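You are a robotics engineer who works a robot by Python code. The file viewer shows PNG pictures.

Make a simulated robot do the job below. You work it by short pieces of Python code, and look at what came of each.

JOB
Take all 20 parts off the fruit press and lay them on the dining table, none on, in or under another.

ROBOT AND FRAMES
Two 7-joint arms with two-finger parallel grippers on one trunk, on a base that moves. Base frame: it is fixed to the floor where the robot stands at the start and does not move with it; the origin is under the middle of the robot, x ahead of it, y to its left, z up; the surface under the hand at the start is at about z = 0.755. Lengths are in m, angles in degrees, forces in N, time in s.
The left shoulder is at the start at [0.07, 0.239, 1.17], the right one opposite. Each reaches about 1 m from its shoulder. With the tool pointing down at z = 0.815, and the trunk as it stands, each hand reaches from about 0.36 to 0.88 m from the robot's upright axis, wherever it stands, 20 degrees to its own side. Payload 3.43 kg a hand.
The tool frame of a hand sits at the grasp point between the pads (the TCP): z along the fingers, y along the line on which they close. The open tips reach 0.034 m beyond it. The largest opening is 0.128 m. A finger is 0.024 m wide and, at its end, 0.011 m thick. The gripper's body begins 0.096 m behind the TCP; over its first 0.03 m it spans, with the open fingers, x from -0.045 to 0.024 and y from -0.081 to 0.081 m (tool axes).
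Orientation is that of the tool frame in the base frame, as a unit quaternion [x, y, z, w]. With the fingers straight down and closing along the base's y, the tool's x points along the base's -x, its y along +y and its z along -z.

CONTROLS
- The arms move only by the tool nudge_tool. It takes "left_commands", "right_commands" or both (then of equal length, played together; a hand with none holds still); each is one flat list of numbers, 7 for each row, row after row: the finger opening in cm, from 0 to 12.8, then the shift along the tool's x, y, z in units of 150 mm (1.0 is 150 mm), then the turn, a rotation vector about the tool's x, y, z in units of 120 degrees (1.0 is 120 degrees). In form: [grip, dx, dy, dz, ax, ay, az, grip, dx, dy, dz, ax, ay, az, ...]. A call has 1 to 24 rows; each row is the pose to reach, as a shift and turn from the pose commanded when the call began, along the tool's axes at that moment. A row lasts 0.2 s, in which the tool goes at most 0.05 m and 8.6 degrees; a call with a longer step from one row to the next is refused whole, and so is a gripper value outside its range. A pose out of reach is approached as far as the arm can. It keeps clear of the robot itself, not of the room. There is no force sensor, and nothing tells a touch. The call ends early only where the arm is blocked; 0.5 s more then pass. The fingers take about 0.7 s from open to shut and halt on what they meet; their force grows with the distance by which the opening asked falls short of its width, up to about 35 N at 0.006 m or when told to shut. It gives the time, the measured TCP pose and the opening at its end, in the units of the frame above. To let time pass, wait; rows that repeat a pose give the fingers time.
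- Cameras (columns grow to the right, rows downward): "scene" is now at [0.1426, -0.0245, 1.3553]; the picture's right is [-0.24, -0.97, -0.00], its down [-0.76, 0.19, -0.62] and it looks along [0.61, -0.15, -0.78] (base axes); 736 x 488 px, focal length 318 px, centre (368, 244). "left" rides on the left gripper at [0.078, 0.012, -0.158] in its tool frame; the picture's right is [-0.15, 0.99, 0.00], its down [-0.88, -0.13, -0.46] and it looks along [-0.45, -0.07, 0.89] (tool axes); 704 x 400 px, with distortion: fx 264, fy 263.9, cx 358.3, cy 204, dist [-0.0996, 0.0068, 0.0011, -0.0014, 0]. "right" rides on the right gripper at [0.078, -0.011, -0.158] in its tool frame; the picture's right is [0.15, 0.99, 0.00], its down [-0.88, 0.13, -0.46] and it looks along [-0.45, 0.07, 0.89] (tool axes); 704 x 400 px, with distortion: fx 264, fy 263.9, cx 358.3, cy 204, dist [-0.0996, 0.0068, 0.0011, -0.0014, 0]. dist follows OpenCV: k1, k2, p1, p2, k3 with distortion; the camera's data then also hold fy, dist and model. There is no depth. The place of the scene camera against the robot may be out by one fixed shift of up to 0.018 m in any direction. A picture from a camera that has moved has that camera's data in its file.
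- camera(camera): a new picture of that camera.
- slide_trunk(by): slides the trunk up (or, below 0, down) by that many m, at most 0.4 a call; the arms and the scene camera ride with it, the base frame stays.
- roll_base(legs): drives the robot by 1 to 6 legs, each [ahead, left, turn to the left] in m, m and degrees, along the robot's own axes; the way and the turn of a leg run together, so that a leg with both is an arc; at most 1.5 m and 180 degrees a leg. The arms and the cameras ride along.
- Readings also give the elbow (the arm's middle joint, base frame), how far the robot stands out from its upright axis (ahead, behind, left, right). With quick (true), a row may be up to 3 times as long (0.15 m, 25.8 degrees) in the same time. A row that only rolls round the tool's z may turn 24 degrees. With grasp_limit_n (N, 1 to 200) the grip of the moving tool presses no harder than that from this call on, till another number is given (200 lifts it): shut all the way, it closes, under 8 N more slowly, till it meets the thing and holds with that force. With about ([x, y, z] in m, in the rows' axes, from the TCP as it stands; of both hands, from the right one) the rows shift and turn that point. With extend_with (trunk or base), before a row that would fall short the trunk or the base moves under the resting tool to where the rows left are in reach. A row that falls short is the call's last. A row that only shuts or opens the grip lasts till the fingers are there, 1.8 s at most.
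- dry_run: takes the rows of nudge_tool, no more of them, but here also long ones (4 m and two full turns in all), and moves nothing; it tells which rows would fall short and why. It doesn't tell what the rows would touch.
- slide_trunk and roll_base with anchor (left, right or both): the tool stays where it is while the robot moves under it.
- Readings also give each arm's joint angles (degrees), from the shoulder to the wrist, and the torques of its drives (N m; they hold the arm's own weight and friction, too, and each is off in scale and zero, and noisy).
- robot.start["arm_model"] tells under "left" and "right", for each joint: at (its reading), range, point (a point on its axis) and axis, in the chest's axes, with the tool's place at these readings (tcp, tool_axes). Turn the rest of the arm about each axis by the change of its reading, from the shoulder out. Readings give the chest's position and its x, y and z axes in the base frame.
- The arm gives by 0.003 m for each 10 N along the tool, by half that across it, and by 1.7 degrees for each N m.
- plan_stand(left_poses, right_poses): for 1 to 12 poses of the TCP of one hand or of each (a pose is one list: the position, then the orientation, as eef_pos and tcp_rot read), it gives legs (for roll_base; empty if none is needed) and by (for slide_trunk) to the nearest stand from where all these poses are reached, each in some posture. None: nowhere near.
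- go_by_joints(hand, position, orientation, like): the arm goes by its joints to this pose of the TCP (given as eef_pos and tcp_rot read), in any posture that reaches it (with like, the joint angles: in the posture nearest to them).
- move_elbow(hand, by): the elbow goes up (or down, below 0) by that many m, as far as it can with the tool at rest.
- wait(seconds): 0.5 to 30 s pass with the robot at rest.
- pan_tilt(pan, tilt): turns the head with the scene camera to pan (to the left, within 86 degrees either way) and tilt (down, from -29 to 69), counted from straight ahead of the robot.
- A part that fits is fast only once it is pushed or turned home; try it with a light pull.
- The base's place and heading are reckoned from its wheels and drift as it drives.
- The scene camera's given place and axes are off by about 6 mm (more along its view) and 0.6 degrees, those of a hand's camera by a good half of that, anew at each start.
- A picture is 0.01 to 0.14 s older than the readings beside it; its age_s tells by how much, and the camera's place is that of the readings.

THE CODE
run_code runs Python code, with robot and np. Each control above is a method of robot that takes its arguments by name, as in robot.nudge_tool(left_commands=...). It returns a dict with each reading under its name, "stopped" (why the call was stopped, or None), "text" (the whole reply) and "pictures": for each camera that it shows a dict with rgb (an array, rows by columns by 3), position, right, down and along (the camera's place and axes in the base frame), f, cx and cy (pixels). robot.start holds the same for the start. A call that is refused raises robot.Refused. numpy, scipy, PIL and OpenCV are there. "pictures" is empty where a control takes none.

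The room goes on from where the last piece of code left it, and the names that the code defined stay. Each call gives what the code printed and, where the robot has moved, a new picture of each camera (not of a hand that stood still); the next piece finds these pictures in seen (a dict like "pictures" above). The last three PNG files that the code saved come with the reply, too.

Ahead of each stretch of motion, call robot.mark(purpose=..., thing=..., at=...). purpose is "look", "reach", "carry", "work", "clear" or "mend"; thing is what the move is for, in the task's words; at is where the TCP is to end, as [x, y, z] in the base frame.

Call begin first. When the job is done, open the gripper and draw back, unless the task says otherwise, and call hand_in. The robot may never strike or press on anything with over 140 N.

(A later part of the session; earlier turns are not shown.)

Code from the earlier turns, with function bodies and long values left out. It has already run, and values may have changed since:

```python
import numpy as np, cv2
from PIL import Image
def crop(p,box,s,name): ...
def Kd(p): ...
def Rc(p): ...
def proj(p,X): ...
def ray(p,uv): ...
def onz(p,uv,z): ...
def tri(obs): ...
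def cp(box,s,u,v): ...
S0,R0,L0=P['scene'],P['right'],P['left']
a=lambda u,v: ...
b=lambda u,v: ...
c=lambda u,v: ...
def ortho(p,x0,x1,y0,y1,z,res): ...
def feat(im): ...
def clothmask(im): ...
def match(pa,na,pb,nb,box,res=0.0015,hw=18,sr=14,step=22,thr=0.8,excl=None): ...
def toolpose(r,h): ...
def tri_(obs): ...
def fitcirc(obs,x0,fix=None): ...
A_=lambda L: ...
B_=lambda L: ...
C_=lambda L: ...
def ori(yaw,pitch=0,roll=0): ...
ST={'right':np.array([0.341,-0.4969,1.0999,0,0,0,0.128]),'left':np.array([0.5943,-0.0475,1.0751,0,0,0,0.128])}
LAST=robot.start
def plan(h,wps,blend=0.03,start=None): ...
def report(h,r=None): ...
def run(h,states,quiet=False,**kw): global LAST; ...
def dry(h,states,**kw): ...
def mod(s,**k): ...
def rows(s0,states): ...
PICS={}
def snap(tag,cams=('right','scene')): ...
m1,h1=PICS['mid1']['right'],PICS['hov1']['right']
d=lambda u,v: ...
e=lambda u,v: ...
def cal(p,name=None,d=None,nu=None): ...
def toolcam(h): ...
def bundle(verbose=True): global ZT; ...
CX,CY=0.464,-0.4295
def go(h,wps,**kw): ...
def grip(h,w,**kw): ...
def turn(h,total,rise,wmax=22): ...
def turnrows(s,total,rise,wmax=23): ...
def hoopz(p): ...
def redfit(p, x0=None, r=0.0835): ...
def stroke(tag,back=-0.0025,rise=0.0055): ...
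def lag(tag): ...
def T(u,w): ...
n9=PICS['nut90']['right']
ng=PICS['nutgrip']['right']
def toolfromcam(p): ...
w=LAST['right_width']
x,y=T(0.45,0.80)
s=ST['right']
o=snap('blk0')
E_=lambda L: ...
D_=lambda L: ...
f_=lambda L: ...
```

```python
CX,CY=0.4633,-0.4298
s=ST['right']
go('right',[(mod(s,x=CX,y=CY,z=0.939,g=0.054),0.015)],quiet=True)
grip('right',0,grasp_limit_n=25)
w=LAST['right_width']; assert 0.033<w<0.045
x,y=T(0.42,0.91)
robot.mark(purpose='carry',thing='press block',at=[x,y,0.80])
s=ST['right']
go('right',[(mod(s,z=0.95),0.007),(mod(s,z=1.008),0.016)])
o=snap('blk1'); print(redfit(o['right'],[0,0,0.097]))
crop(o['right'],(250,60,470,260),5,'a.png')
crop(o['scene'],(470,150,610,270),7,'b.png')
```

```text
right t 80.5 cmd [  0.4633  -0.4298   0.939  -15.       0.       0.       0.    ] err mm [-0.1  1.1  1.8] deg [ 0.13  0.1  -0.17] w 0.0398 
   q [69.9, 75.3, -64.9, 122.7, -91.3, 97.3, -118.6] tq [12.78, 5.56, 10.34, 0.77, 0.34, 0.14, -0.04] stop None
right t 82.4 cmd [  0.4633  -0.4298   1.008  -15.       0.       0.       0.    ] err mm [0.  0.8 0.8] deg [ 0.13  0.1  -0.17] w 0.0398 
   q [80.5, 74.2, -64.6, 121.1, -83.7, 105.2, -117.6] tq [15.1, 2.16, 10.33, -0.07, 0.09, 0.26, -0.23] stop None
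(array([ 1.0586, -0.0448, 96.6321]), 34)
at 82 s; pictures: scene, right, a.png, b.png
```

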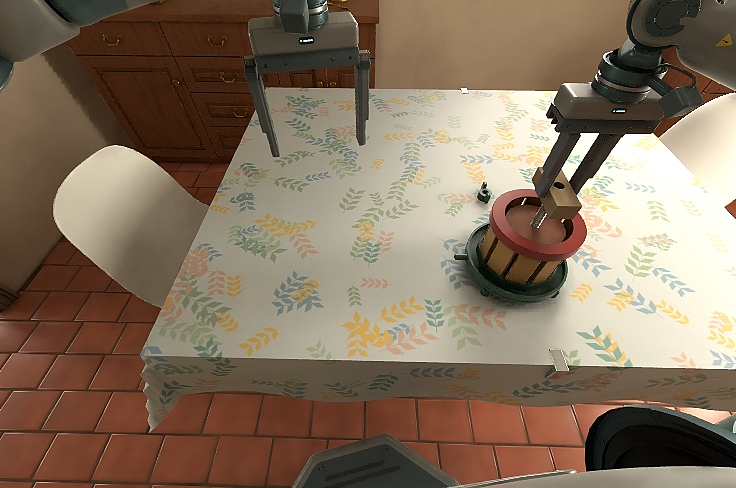

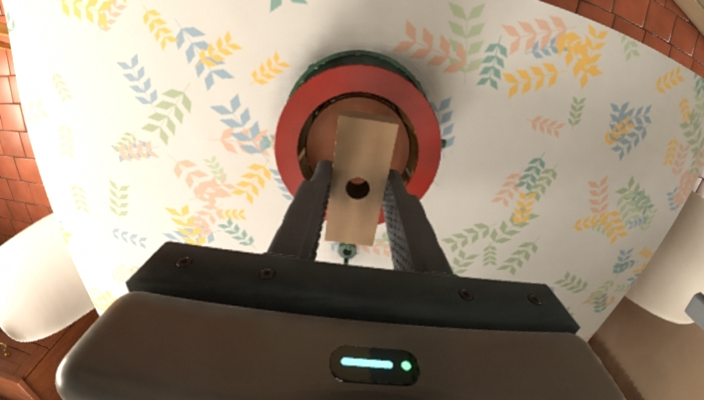

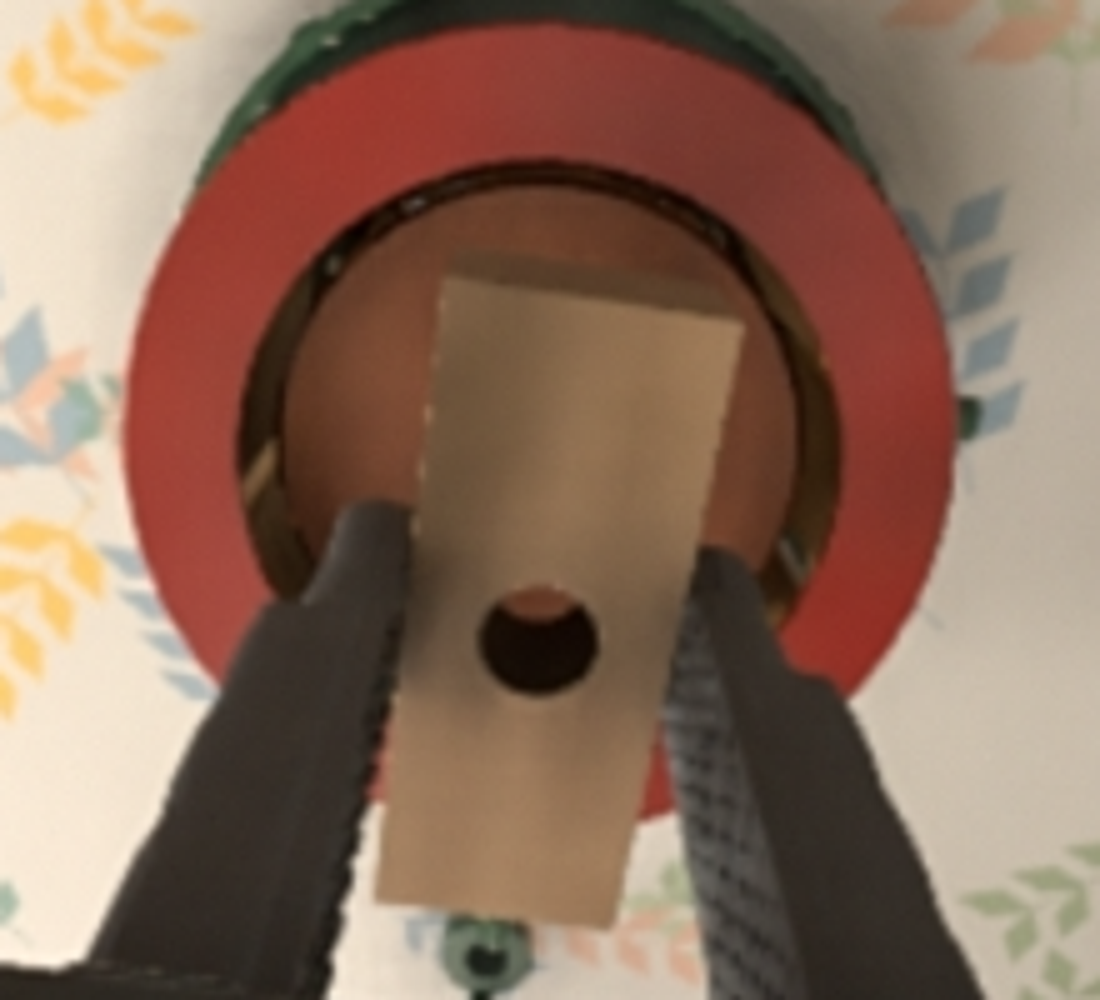

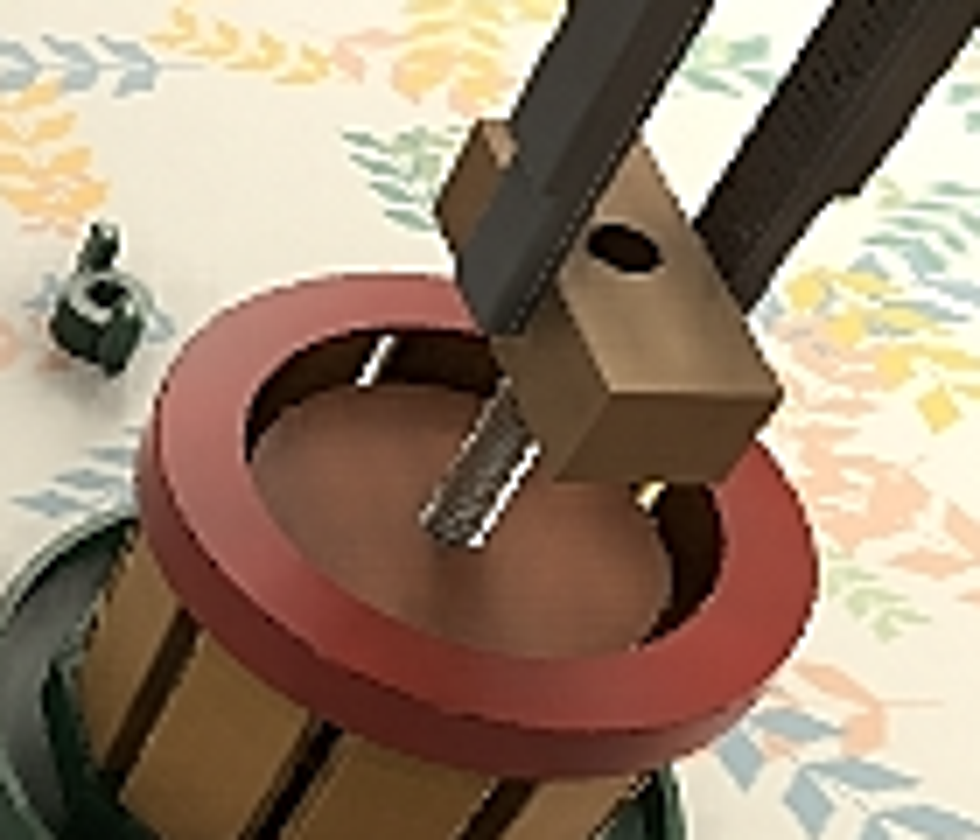

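```python
G=onz(cal(m1),E_([(375,122),(550,133),(672,263),(688,438),(612,590),(468,662),(315,640),(205,528),(178,365),(235,215)]),0.899)
print(np.degrees(np.arctan2(G[:,1]+0.4293,G[:,0]-0.464)),np.hypot(G[:,1]+0.4293,G[:,0]-0.464))
x,y=T(0.42,0.91); s=ST['right']
go('right',[(mod(s,z=1.012,dx=0.012,dy=-0.015),0.03),(mod(s,x=0.555,y=-0.58,z=0.99),0.045),(mod(s,x=x,y=y,z=0.88),0.045),(mod(s,x=x,y=y,z=0.812),0.03),(mod(s,x=x,y=y,z=0.7995),0.006)])
o=snap('blk2'); crop(o['right'],(250,60,470,260),5,'a.png')
robot.mark(purpose='clear',thing='press block',at=[x,y,0.86])
grip('right',0.058,quiet=True)
def pol(r,a): return np.array([CX+r*np.cos(np.radians(a)),CY+r*np.sin(np.radians(a))])
hx,hy=pol(0.072,-105)
s=ST['right']
robot.mark(purpose='reach',thing='red hoop',at=[hx,hy,0.936])
go('right',[(mod(s,z=0.87),0.03),(mod(s,x=0.56,y=-0.61,z=0.965,g=0.05),0.045),(mod(s,x=hx+0.015,y=hy-0.012,z=0.985,g=0.044),0.04),(mod(s,x=hx,y=hy,z=0.965,g=0.044),0.02)])
o=snap('hoop0')
crop(o['right'],(310,60,550,280),4,'b.png')
crop(o['scene'],(470,150,630,290),6,'c.png')
```

```text
[  59.7193   23.595   -12.9332  -49.8046  -87.3428 -125.0127 -161.8308  162.5417  127.168    94.1871] [0.0587 0.0599 0.0591 0.0577 0.0585 0.0582 0.0591 0.0589 0.0579 0.0586]
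right t 85.3 cmd [  0.6048  -0.65     0.7995 -15.       0.       0.       0.    ] err mm [0.6 0.2 0.5] deg [ 0.13  0.1  -0.17] w 0.0398 
   q [64.9, 64.2, -70.1, 64.9, -98.4, 82.7, -165.5] tq [19.27, 9.13, 9.34, 1.42, 0.03, 0.15, -0.04] stop None
right t 88.7 cmd [  0.4447  -0.4993   0.965  -15.       0.       0.       0.044 ] err mm [-0.3 -0.2  1.1] deg [ 0.   0.  -0.4] w 0.0449 
   q [71.7, 83.4, -63.9, 118.8, -88.2, 97.9, -129.7] tq [10.57, 6.47, 9.83, 1.26, 0.19, 0.15, -0.1] stop None
at 89 s; pictures: scene, right, a.png, b.png, c.png
```

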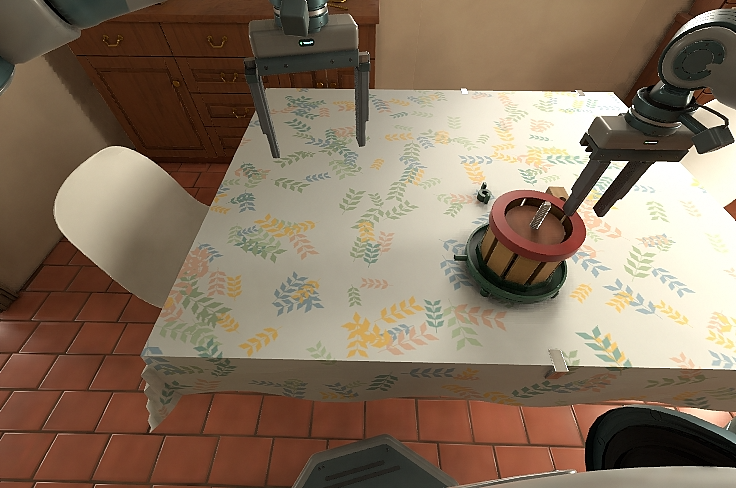

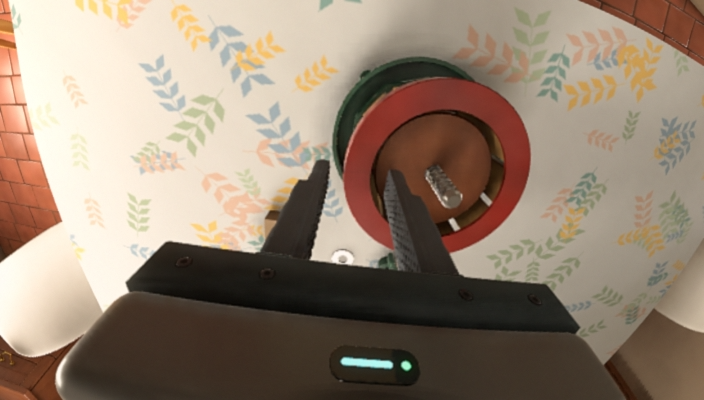

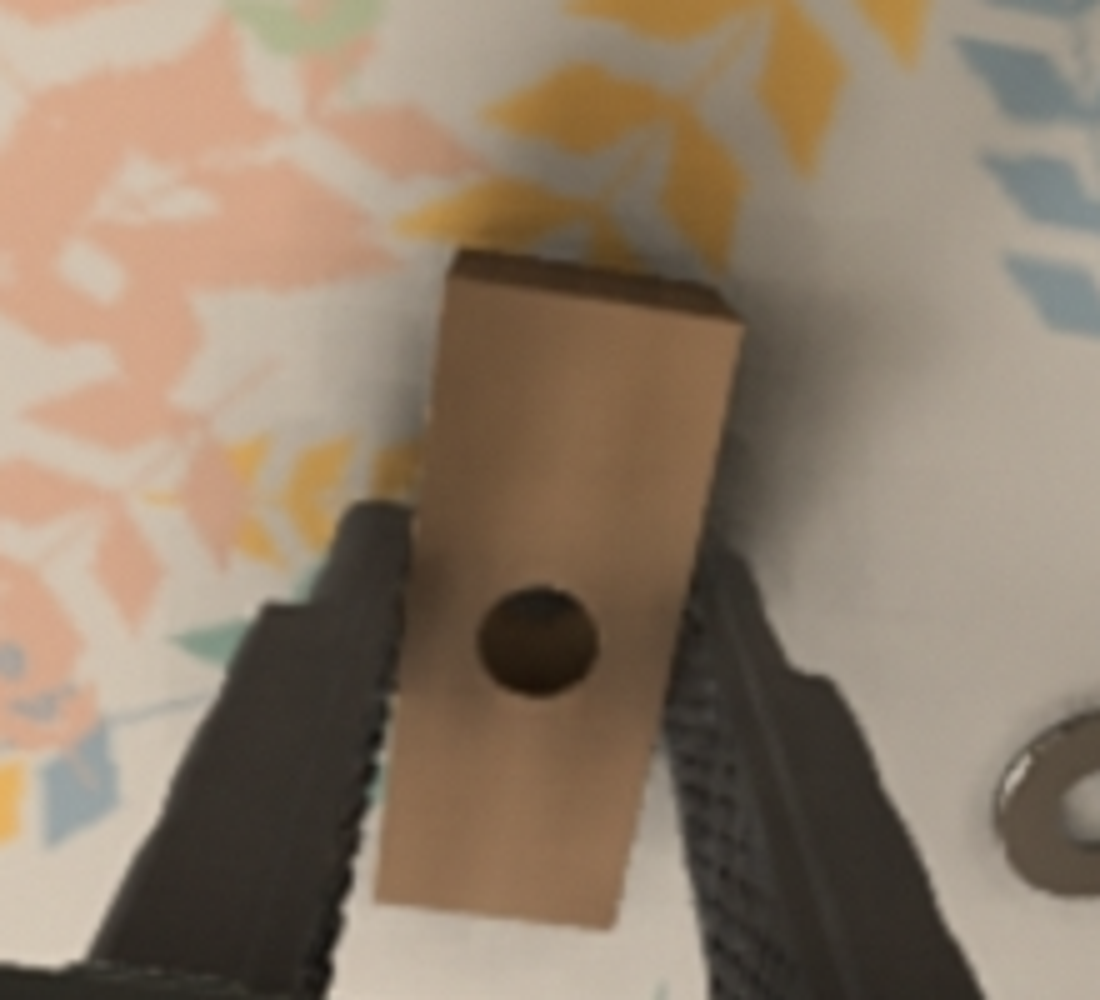

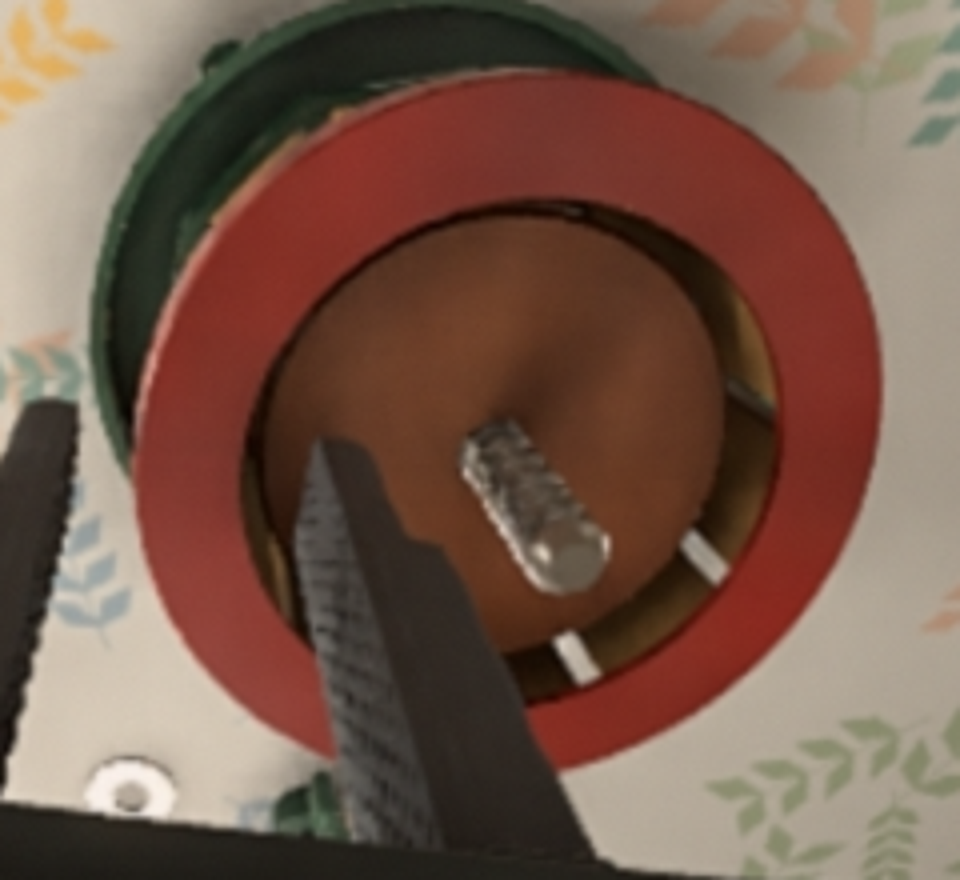

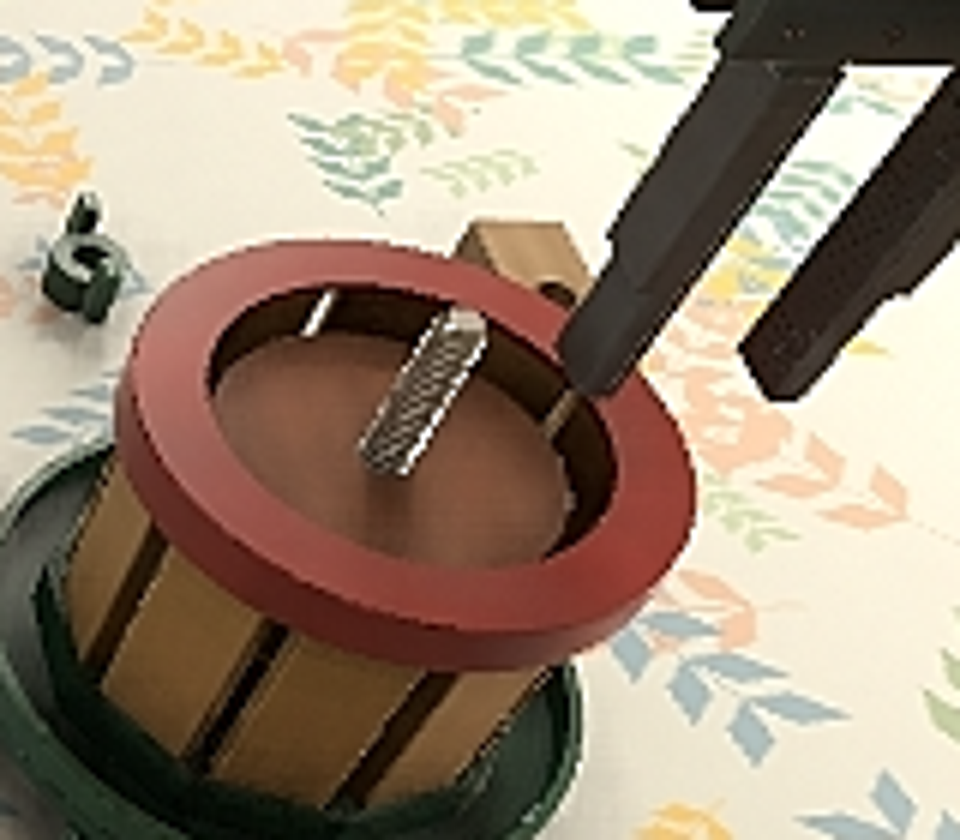

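```python
def avgpic(cn,n=6):
    ps=[robot.camera(camera=cn)['pictures'][cn] for i in range(n)]
    p=dict(ps[0]); p['rgb']=np.mean([q['rgb'].astype(float) for q in ps],0).round().astype(np.uint8); p['name']=cn; return p
def cropg(p,box,s,name,gam=0.6,lines=(),dots=()):
    im=Image.fromarray(p['rgb']).crop(box); im=im.resize((im.width*s,im.height*s),Image.BICUBIC)
    im=(255*(np.array(im)/255.)**gam).astype(np.uint8).copy()
    q=cal(p)
    for L in lines:
        uv=(proj(q,L)-box[:2]+0.5)*s-0.5
        cv2.polylines(im,[np.round(uv*8).astype(np.int32)],False,(0,255,255),1,cv2.LINE_AA,3)
    for X in dots:
        uv=(proj(q,X)[0]-box[:2]+0.5)*s-0.5
        cv2.circle(im,tuple(int(round(t)) for t in uv),3,(0,255,255),-1)
    Image.fromarray(im).save(name)
h0=avgpic('right'); s0=avgpic('scene')
cropg(h0,(430,140,530,250),9,'a.png')
cropg(s0,(495,185,590,250),11,'b.png')
```

```text
at 89 s; pictures: a.png, b.png
```

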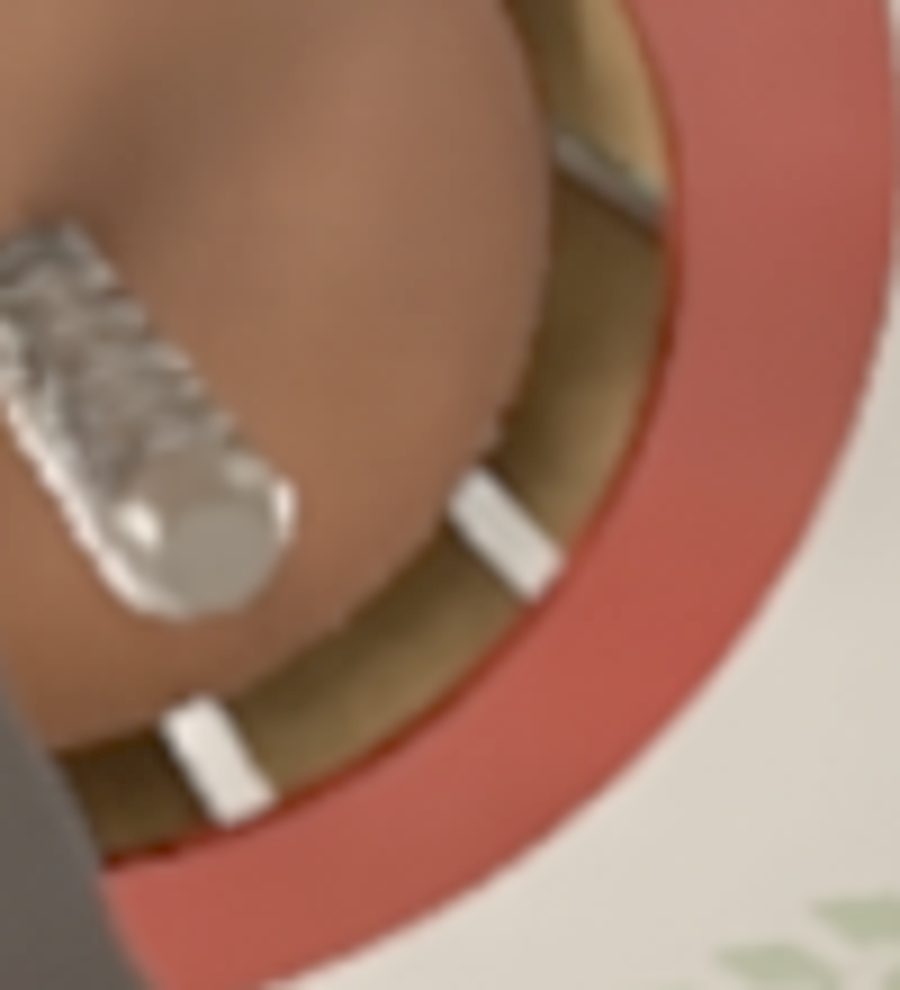

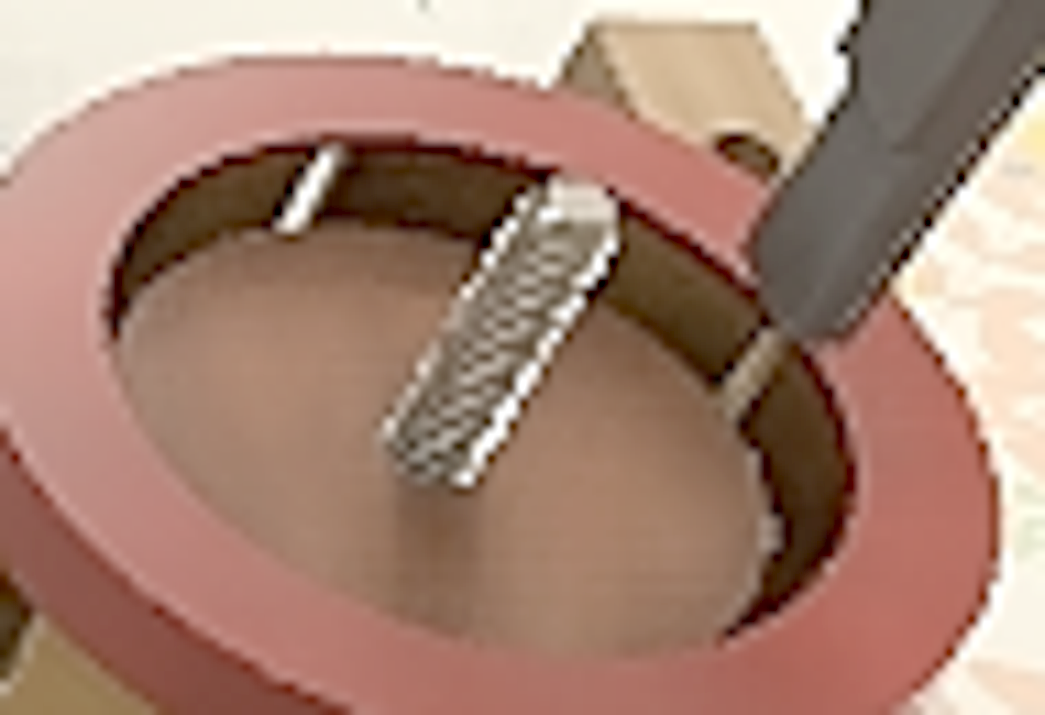

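```python
print(redfit(h0,[0,0.072,0.054]))
s=ST['right']
go('right',[(mod(s,z=0.934,g=0.04),0.012)],quiet=True)
grip('right',0,grasp_limit_n=30)
snap('hoop1')
hx2,hy2=T(0.44,0.53+0.072)
robot.mark(purpose='carry',thing='red hoop',at=[hx2,hy2,0.80])
s=ST['right']
go('right',[(mod(s,dz=0.012),0.005)])
o=snap('hoop2')
print(redfit(PICS['hoop1']['right'],[0,0.072,0.023]),redfit(o['right'],[0,0.072,0.023]))
crop(o['right'],(310,60,570,300),4,'a.png')
crop(o['scene'],(450,160,620,310),6,'b.png')
```

```text
(array([ 1.5964, 71.2436, 54.2411]), 22)
right t 90.7 cmd [  0.4447  -0.4993   0.934  -15.       0.       0.       0.    ] err mm [-0.8 -0.2  0.5] deg [0.14 0.21 0.18] w 0.0259 
   q [68.4, 83.7, -65.6, 118.8, -90.6, 93.7, -130.6] tq [10.42, 7.85, 10.42, 0.88, 0.05, 0.21, -0.06] stop None
right t 92.1 cmd [  0.4447  -0.4993   0.946  -15.       0.       0.       0.    ] err mm [-0.2  0.8  1.2] deg [-0.15  0.6   0.3 ] w 0.0259 
   q [69.4, 83.5, -64.5, 118.9, -89.7, 95.7, -130.3] tq [12.73, 7.29, 10.99, 0.74, 0.25, 0.11, -0.01] stop None
(array([ 0.4662, 71.1055, 22.4613]), 17) (array([ 0.4001, 71.3635, 22.7662]), 17)
at 92 s; pictures: scene, right, a.png, b.png
```

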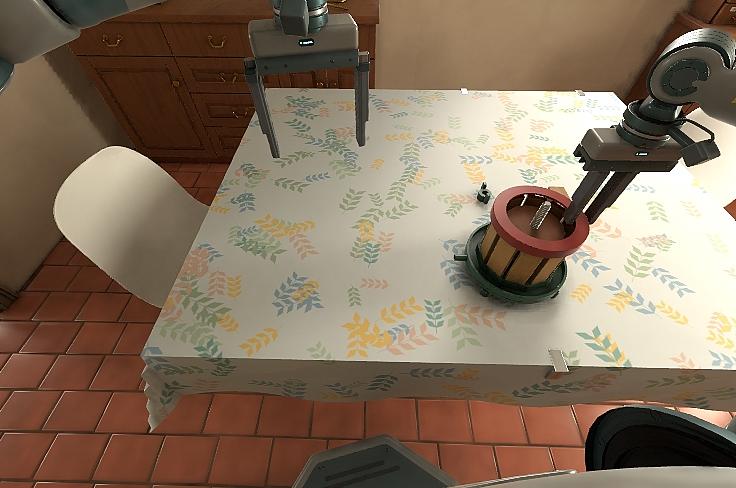

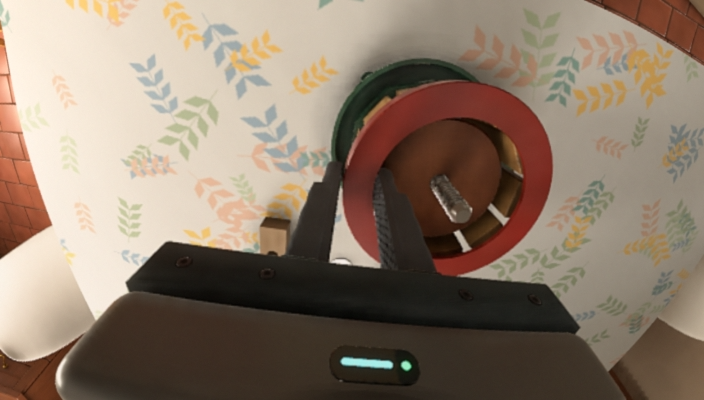

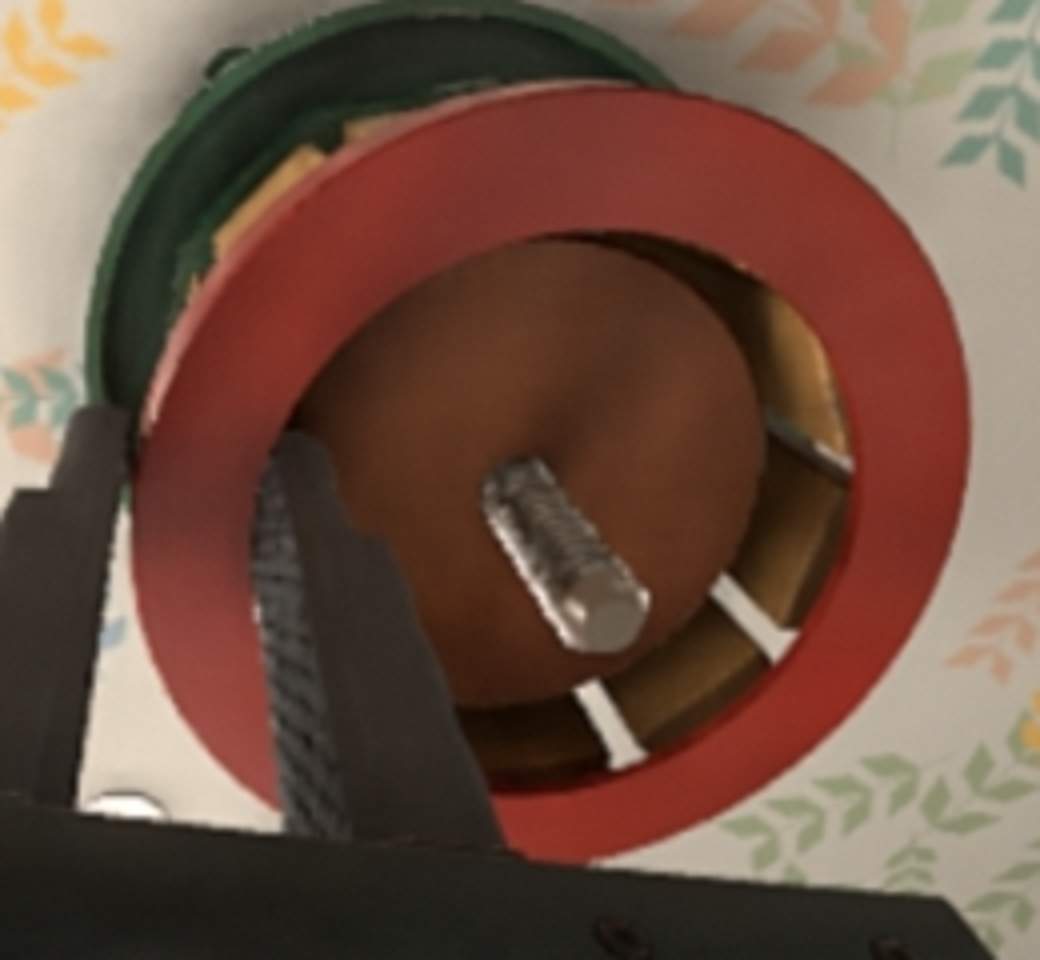

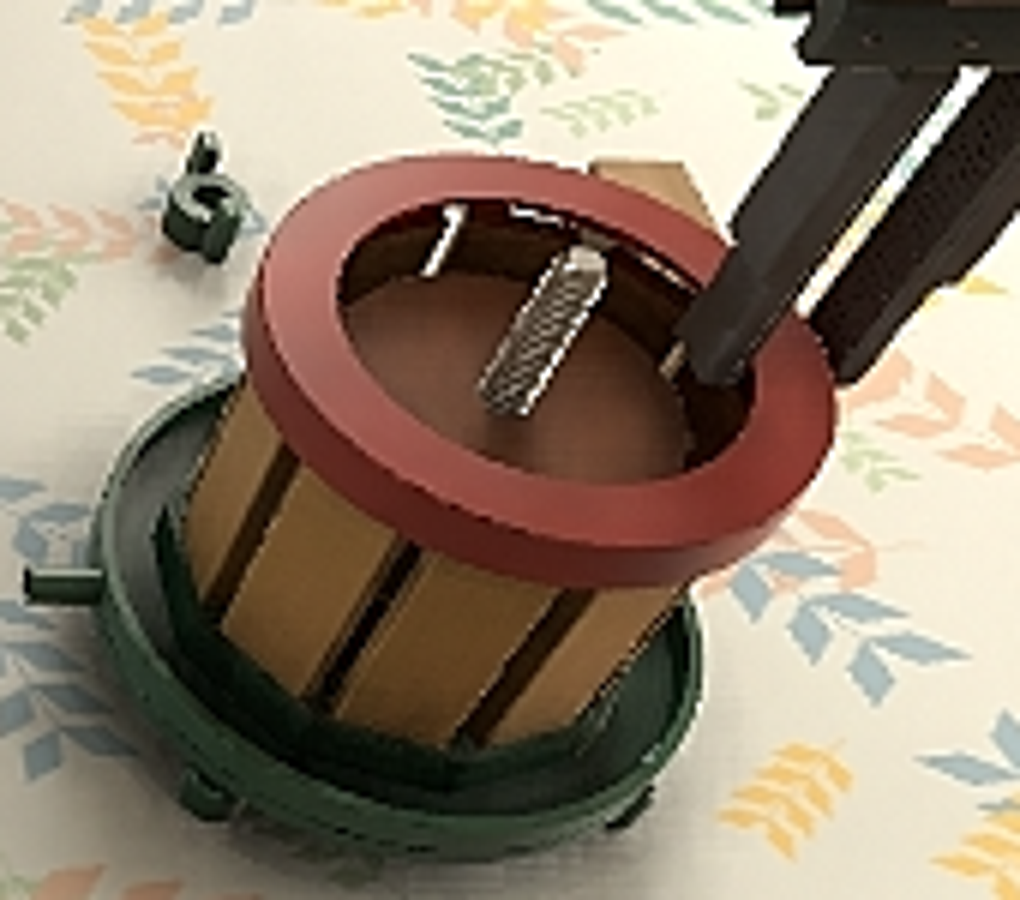

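```python
s=ST['right']
go('right',[(mod(s,z=0.962),0.008),(mod(s,z=1.012),0.025)])
o=snap('hoop3'); print(redfit(o['right'],[0,0.072,0.023]))
crop(o['right'],(310,60,570,300),4,'a.png')
crop(o['scene'],(450,130,640,310),5,'b.png')
```

```text
right t 93.7 cmd [  0.4447  -0.4993   1.012  -15.       0.       0.       0.    ] err mm [ 0.8 -0.5 -0.7] deg [-0.08  0.24  0.18] w 0.0259 
   q [76.2, 82.1, -61.2, 117.6, -84.6, 104.5, -129.6] tq [12.77, 4.17, 10.69, -0.04, 0.26, 0.14, -0.07] stop None
(array([ 0.0341, 73.0533, 24.7199]), 21)
at 94 s; pictures: scene, right, a.png, b.png
```

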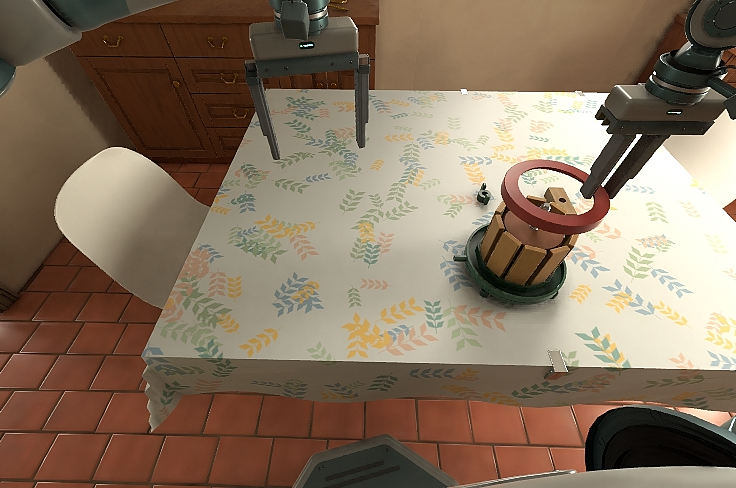

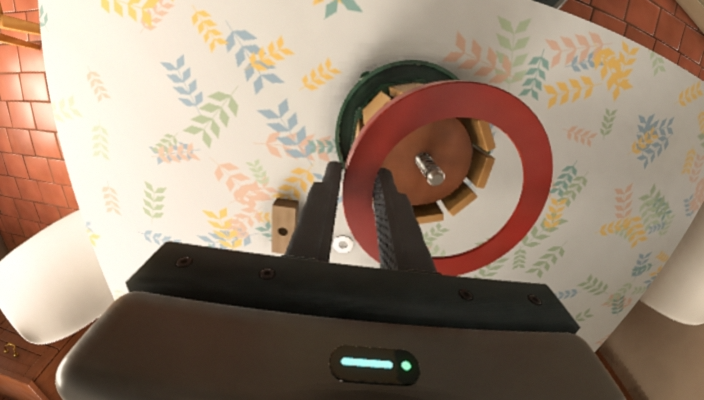

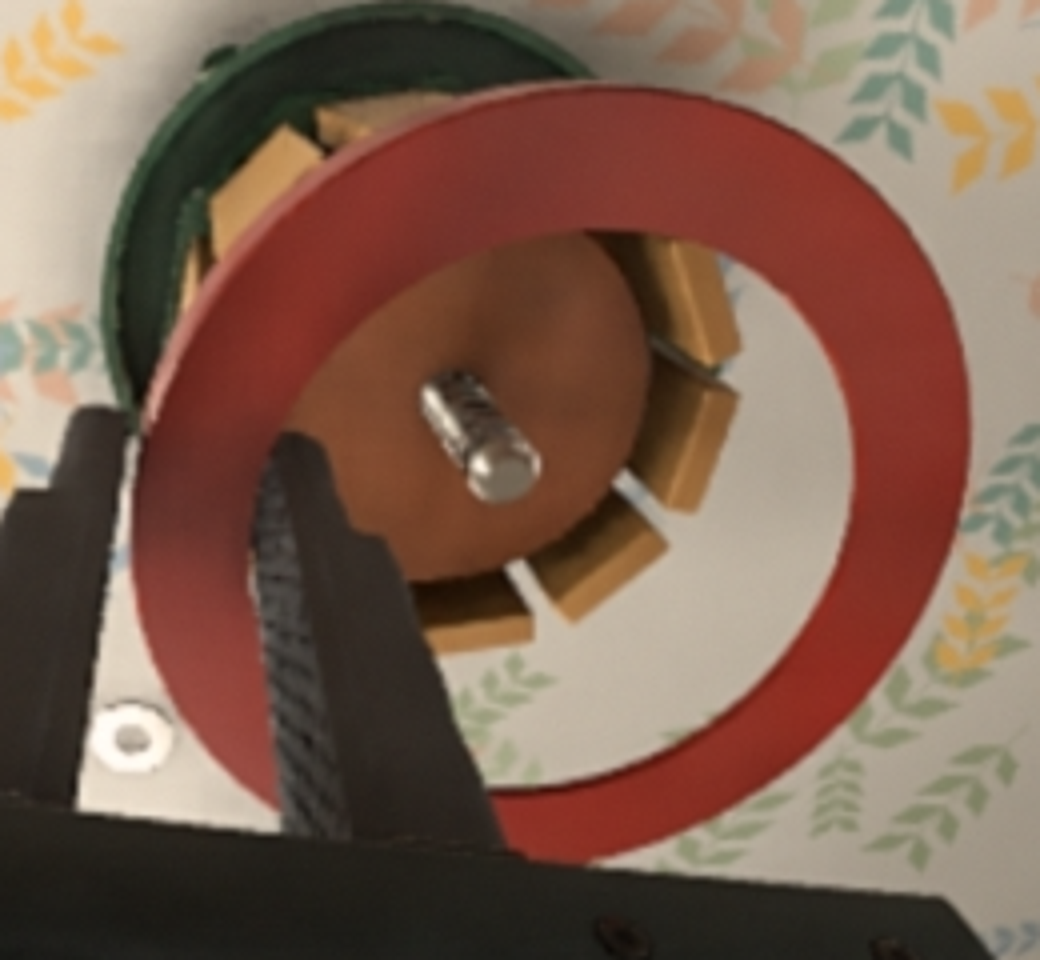

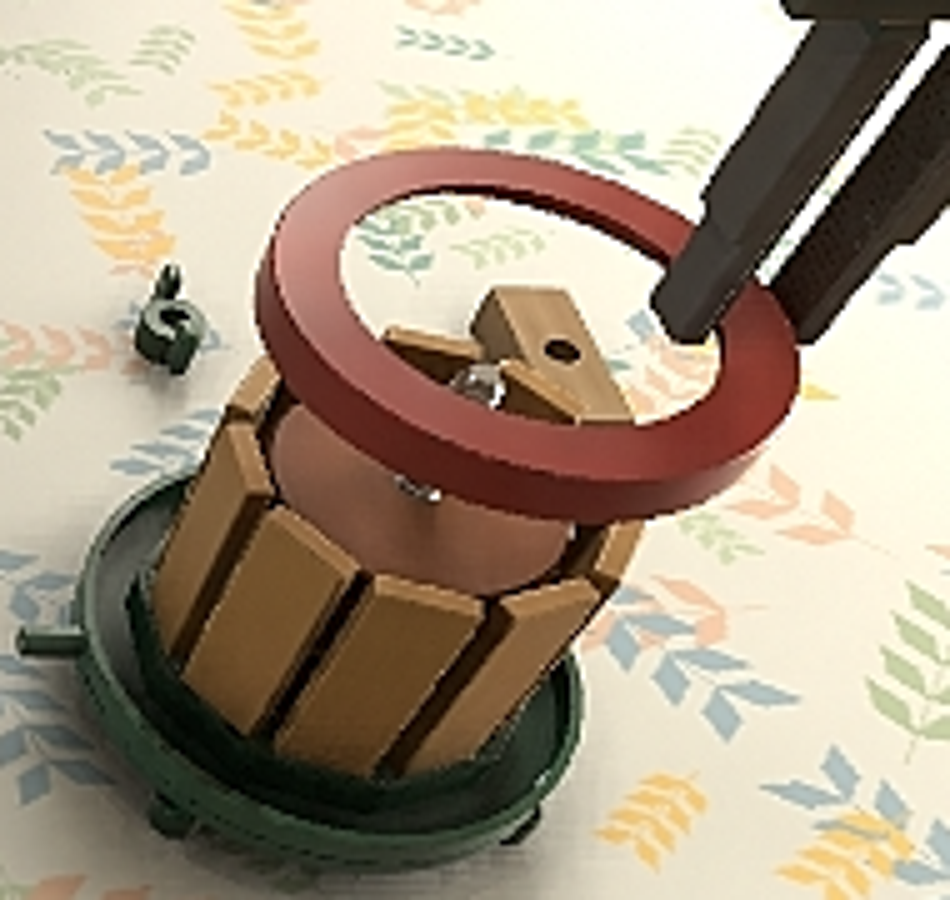

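```python
s=ST['right']; x,y=hx2,hy2
go('right',[(mod(s,x=0.64,y=-0.395,z=1.005),0.04),(mod(s,x=x,y=y,z=0.92),0.04),(mod(s,x=x,y=y,z=0.815),0.03),(mod(s,x=x,y=y,z=0.8005),0.006)])
o=snap('hoop4')
crop(o['right'],(310,60,570,300),4,'a.png')
s1=avgpic('scene'); l1=avgpic('left')
cropg(s1,(440,170,610,320),6,'b.png',0.8)
cropg(l1,(0,0,200,170),5,'c.png',0.8)
```

```text
right t 97.2 cmd [  0.706   -0.3584   0.8005 -15.       0.       0.       0.    ] err mm [-0.6  1.  -0.1] deg [0.14 0.21 0.07] w 0.0262 
   q [73.0, 41.8, -79.6, 73.2, -101.7, 85.3, -134.4] tq [27.78, 2.98, 10.98, 2.27, 0.03, 0.02, 0.1] stop None
at 97 s; pictures: scene, right, a.png, b.png, c.png
```

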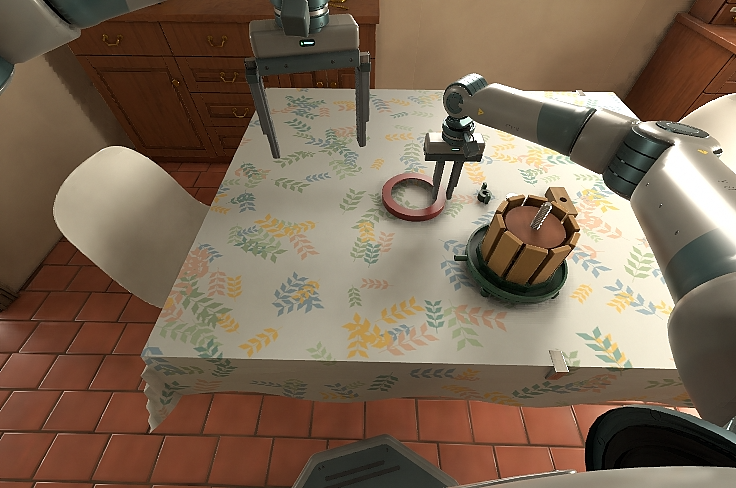

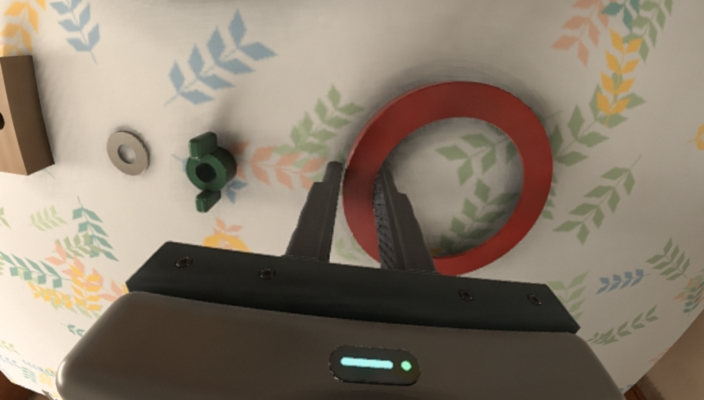

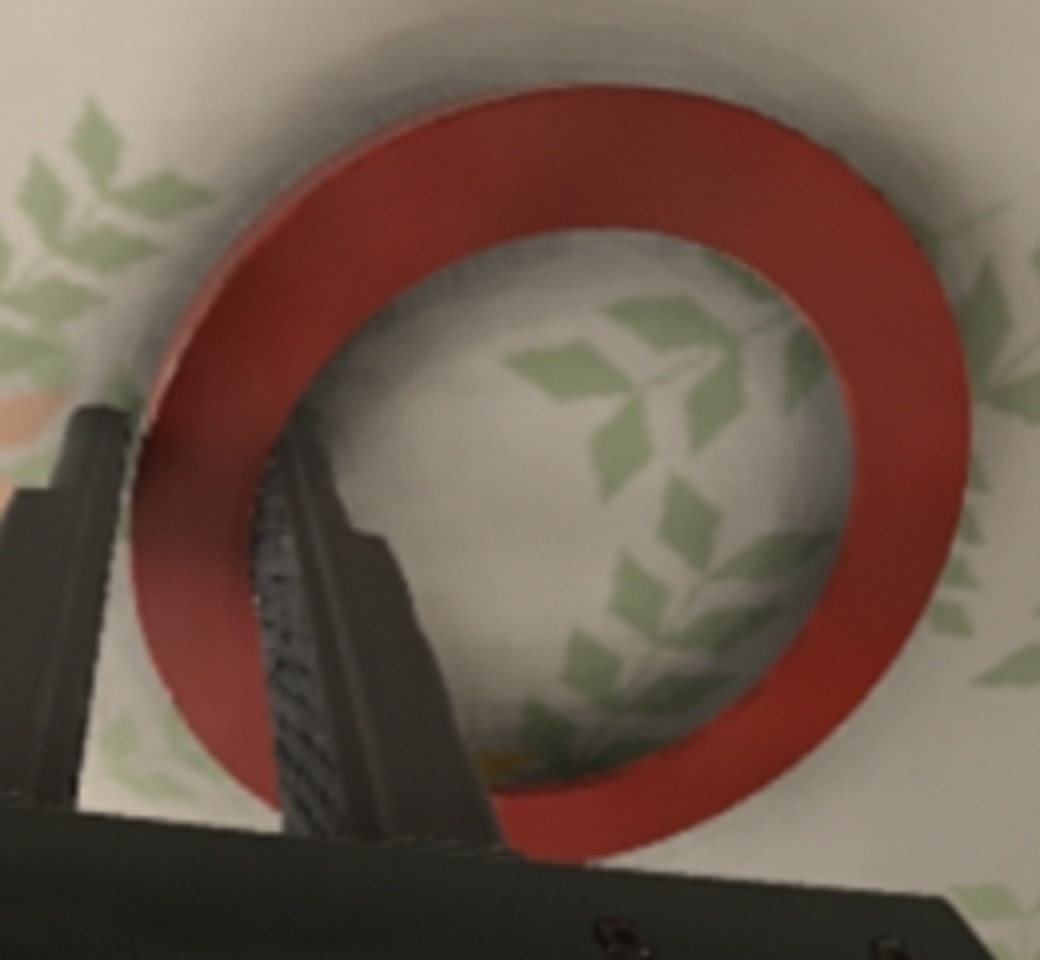

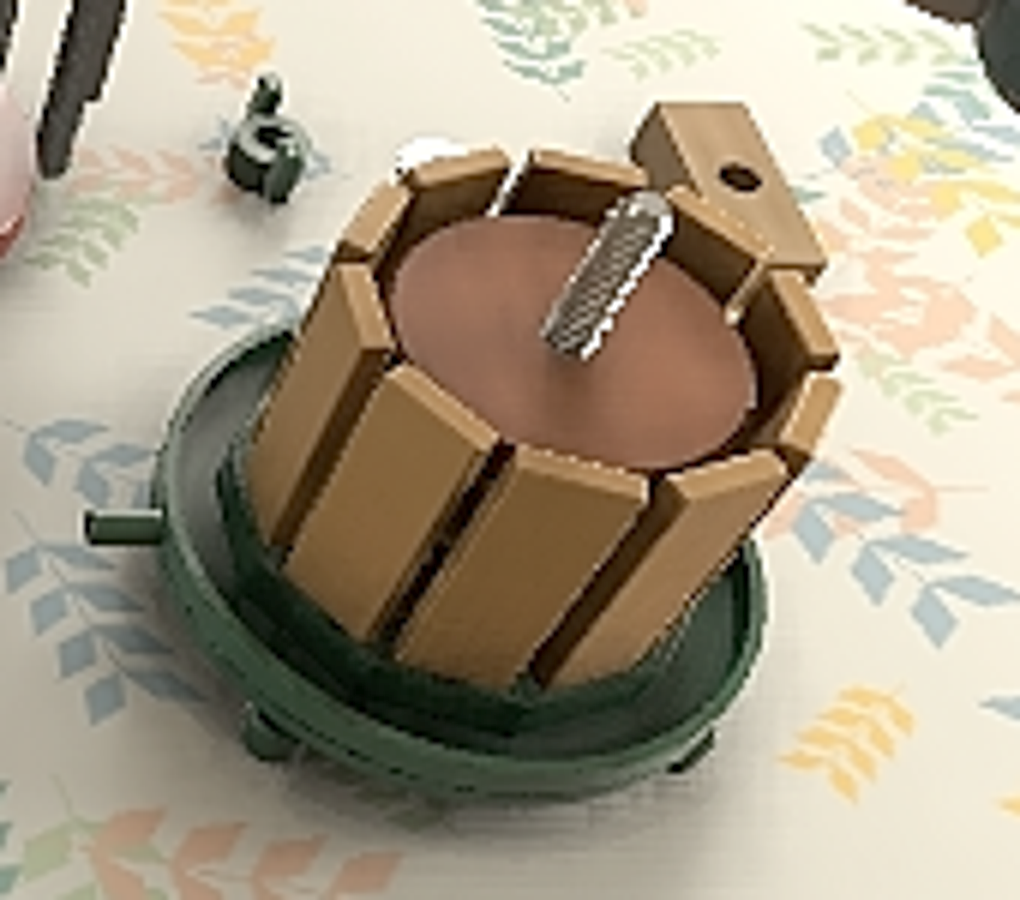

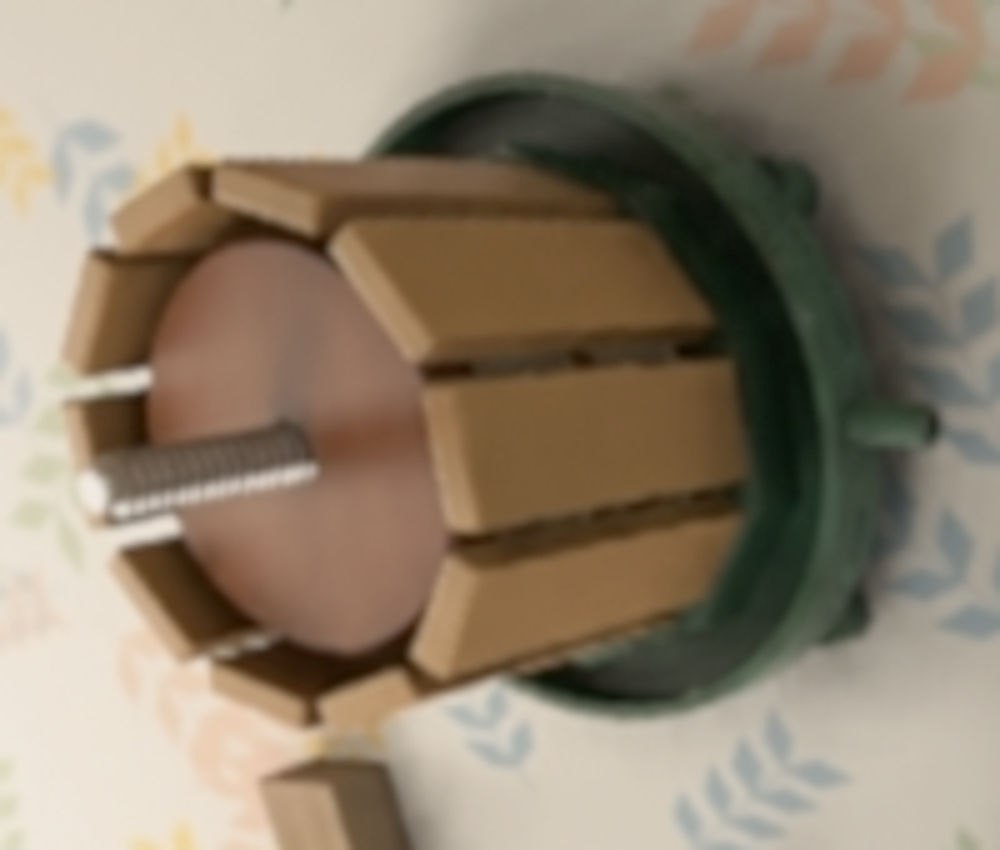

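```python
h3=PICS['hoop3']['right']; g=lambda u,v:cp((310,60),4,u,v)
def rel(X): 
    return np.round([np.hypot(X[0]-0.464,X[1]+0.4295),np.degrees(np.arctan2(X[1]+0.4295,X[0]-0.464)),X[2]],4)
for nm,ob in [('75 outer a',[(cal(h3),g(738,398)),(cal(l1),c(455,388)),(cal(s1),a(338,256))]),
              ('75 outer b',[(cal(h3),g(693,512)),(cal(l1),c(478,530))]),
              ('39 outer a',[(cal(h3),g(668,547)),(cal(l1),c(474,562))]),
              ('39 outer b',[(cal(h3),g(576,623)),(cal(l1),c(443,680))]),
              ('111 outer',[(cal(h3),g(738,352)),(cal(l1),c(440,353)),(cal(s1),a(360,348))])]:
    X,r=tri(ob); print(nm,X,rel(X),r)
def stavebox(ang,ri=0.0615,t=0.01,w=0.037,z0=0.78,z1=0.9065,c0=(0.464,-0.4295)):
    er=np.array([np.cos(np.radians(ang)),np.sin(np.radians(ang)),0]); et=np.array([-er[1],er[0],0]); c0=np.array([*c0,0])
    top=[c0+er*r+et*s*w/2+[0,0,z1] for r,s in((ri,-1),(ri,1),(ri+t,1),(ri+t,-1),(ri,-1))]
    return [np.array(top)]
L=sum([stavebox(3+36*k) for k in range(10)],[])
cropg(h3,(340,70,520,240),6,'a.png',0.8,L)
cropg(s1,(470,180,600,300),8,'b.png',0.8,L)
cropg(l1,(0,20,170,160),6,'c.png',0.8,L)
```

```text
75 outer a [ 0.4734 -0.3498  0.9157] [ 0.0803 83.2602  0.9157] [array([7.1, 9.2]), array([-3.6,  5.1]), array([2.4, 8.7])]
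75 outer b [ 0.5003 -0.3627  0.9045] [ 0.076  61.4828  0.9045] [array([-0.2,  0.7]), array([ 0.1, -0.7])]
39 outer a [ 0.5088 -0.3689  0.9048] [ 0.0753 53.5088  0.9048] [array([ 0.2, -0.6]), array([-0.1,  0.6])]
39 outer b [ 0.5333 -0.395   0.9047] [ 0.0774 26.5065  0.9047] [array([-0.3,  1. ]), array([ 0.2, -0.9])]
111 outer [ 0.4589 -0.352   0.9054] [ 0.0777 93.7719  0.9054] [array([2.1, 4.8]), array([0.3, 0.1]), array([1.8, 2.5])]
at 97 s; pictures: a.png, b.png, c.png
```

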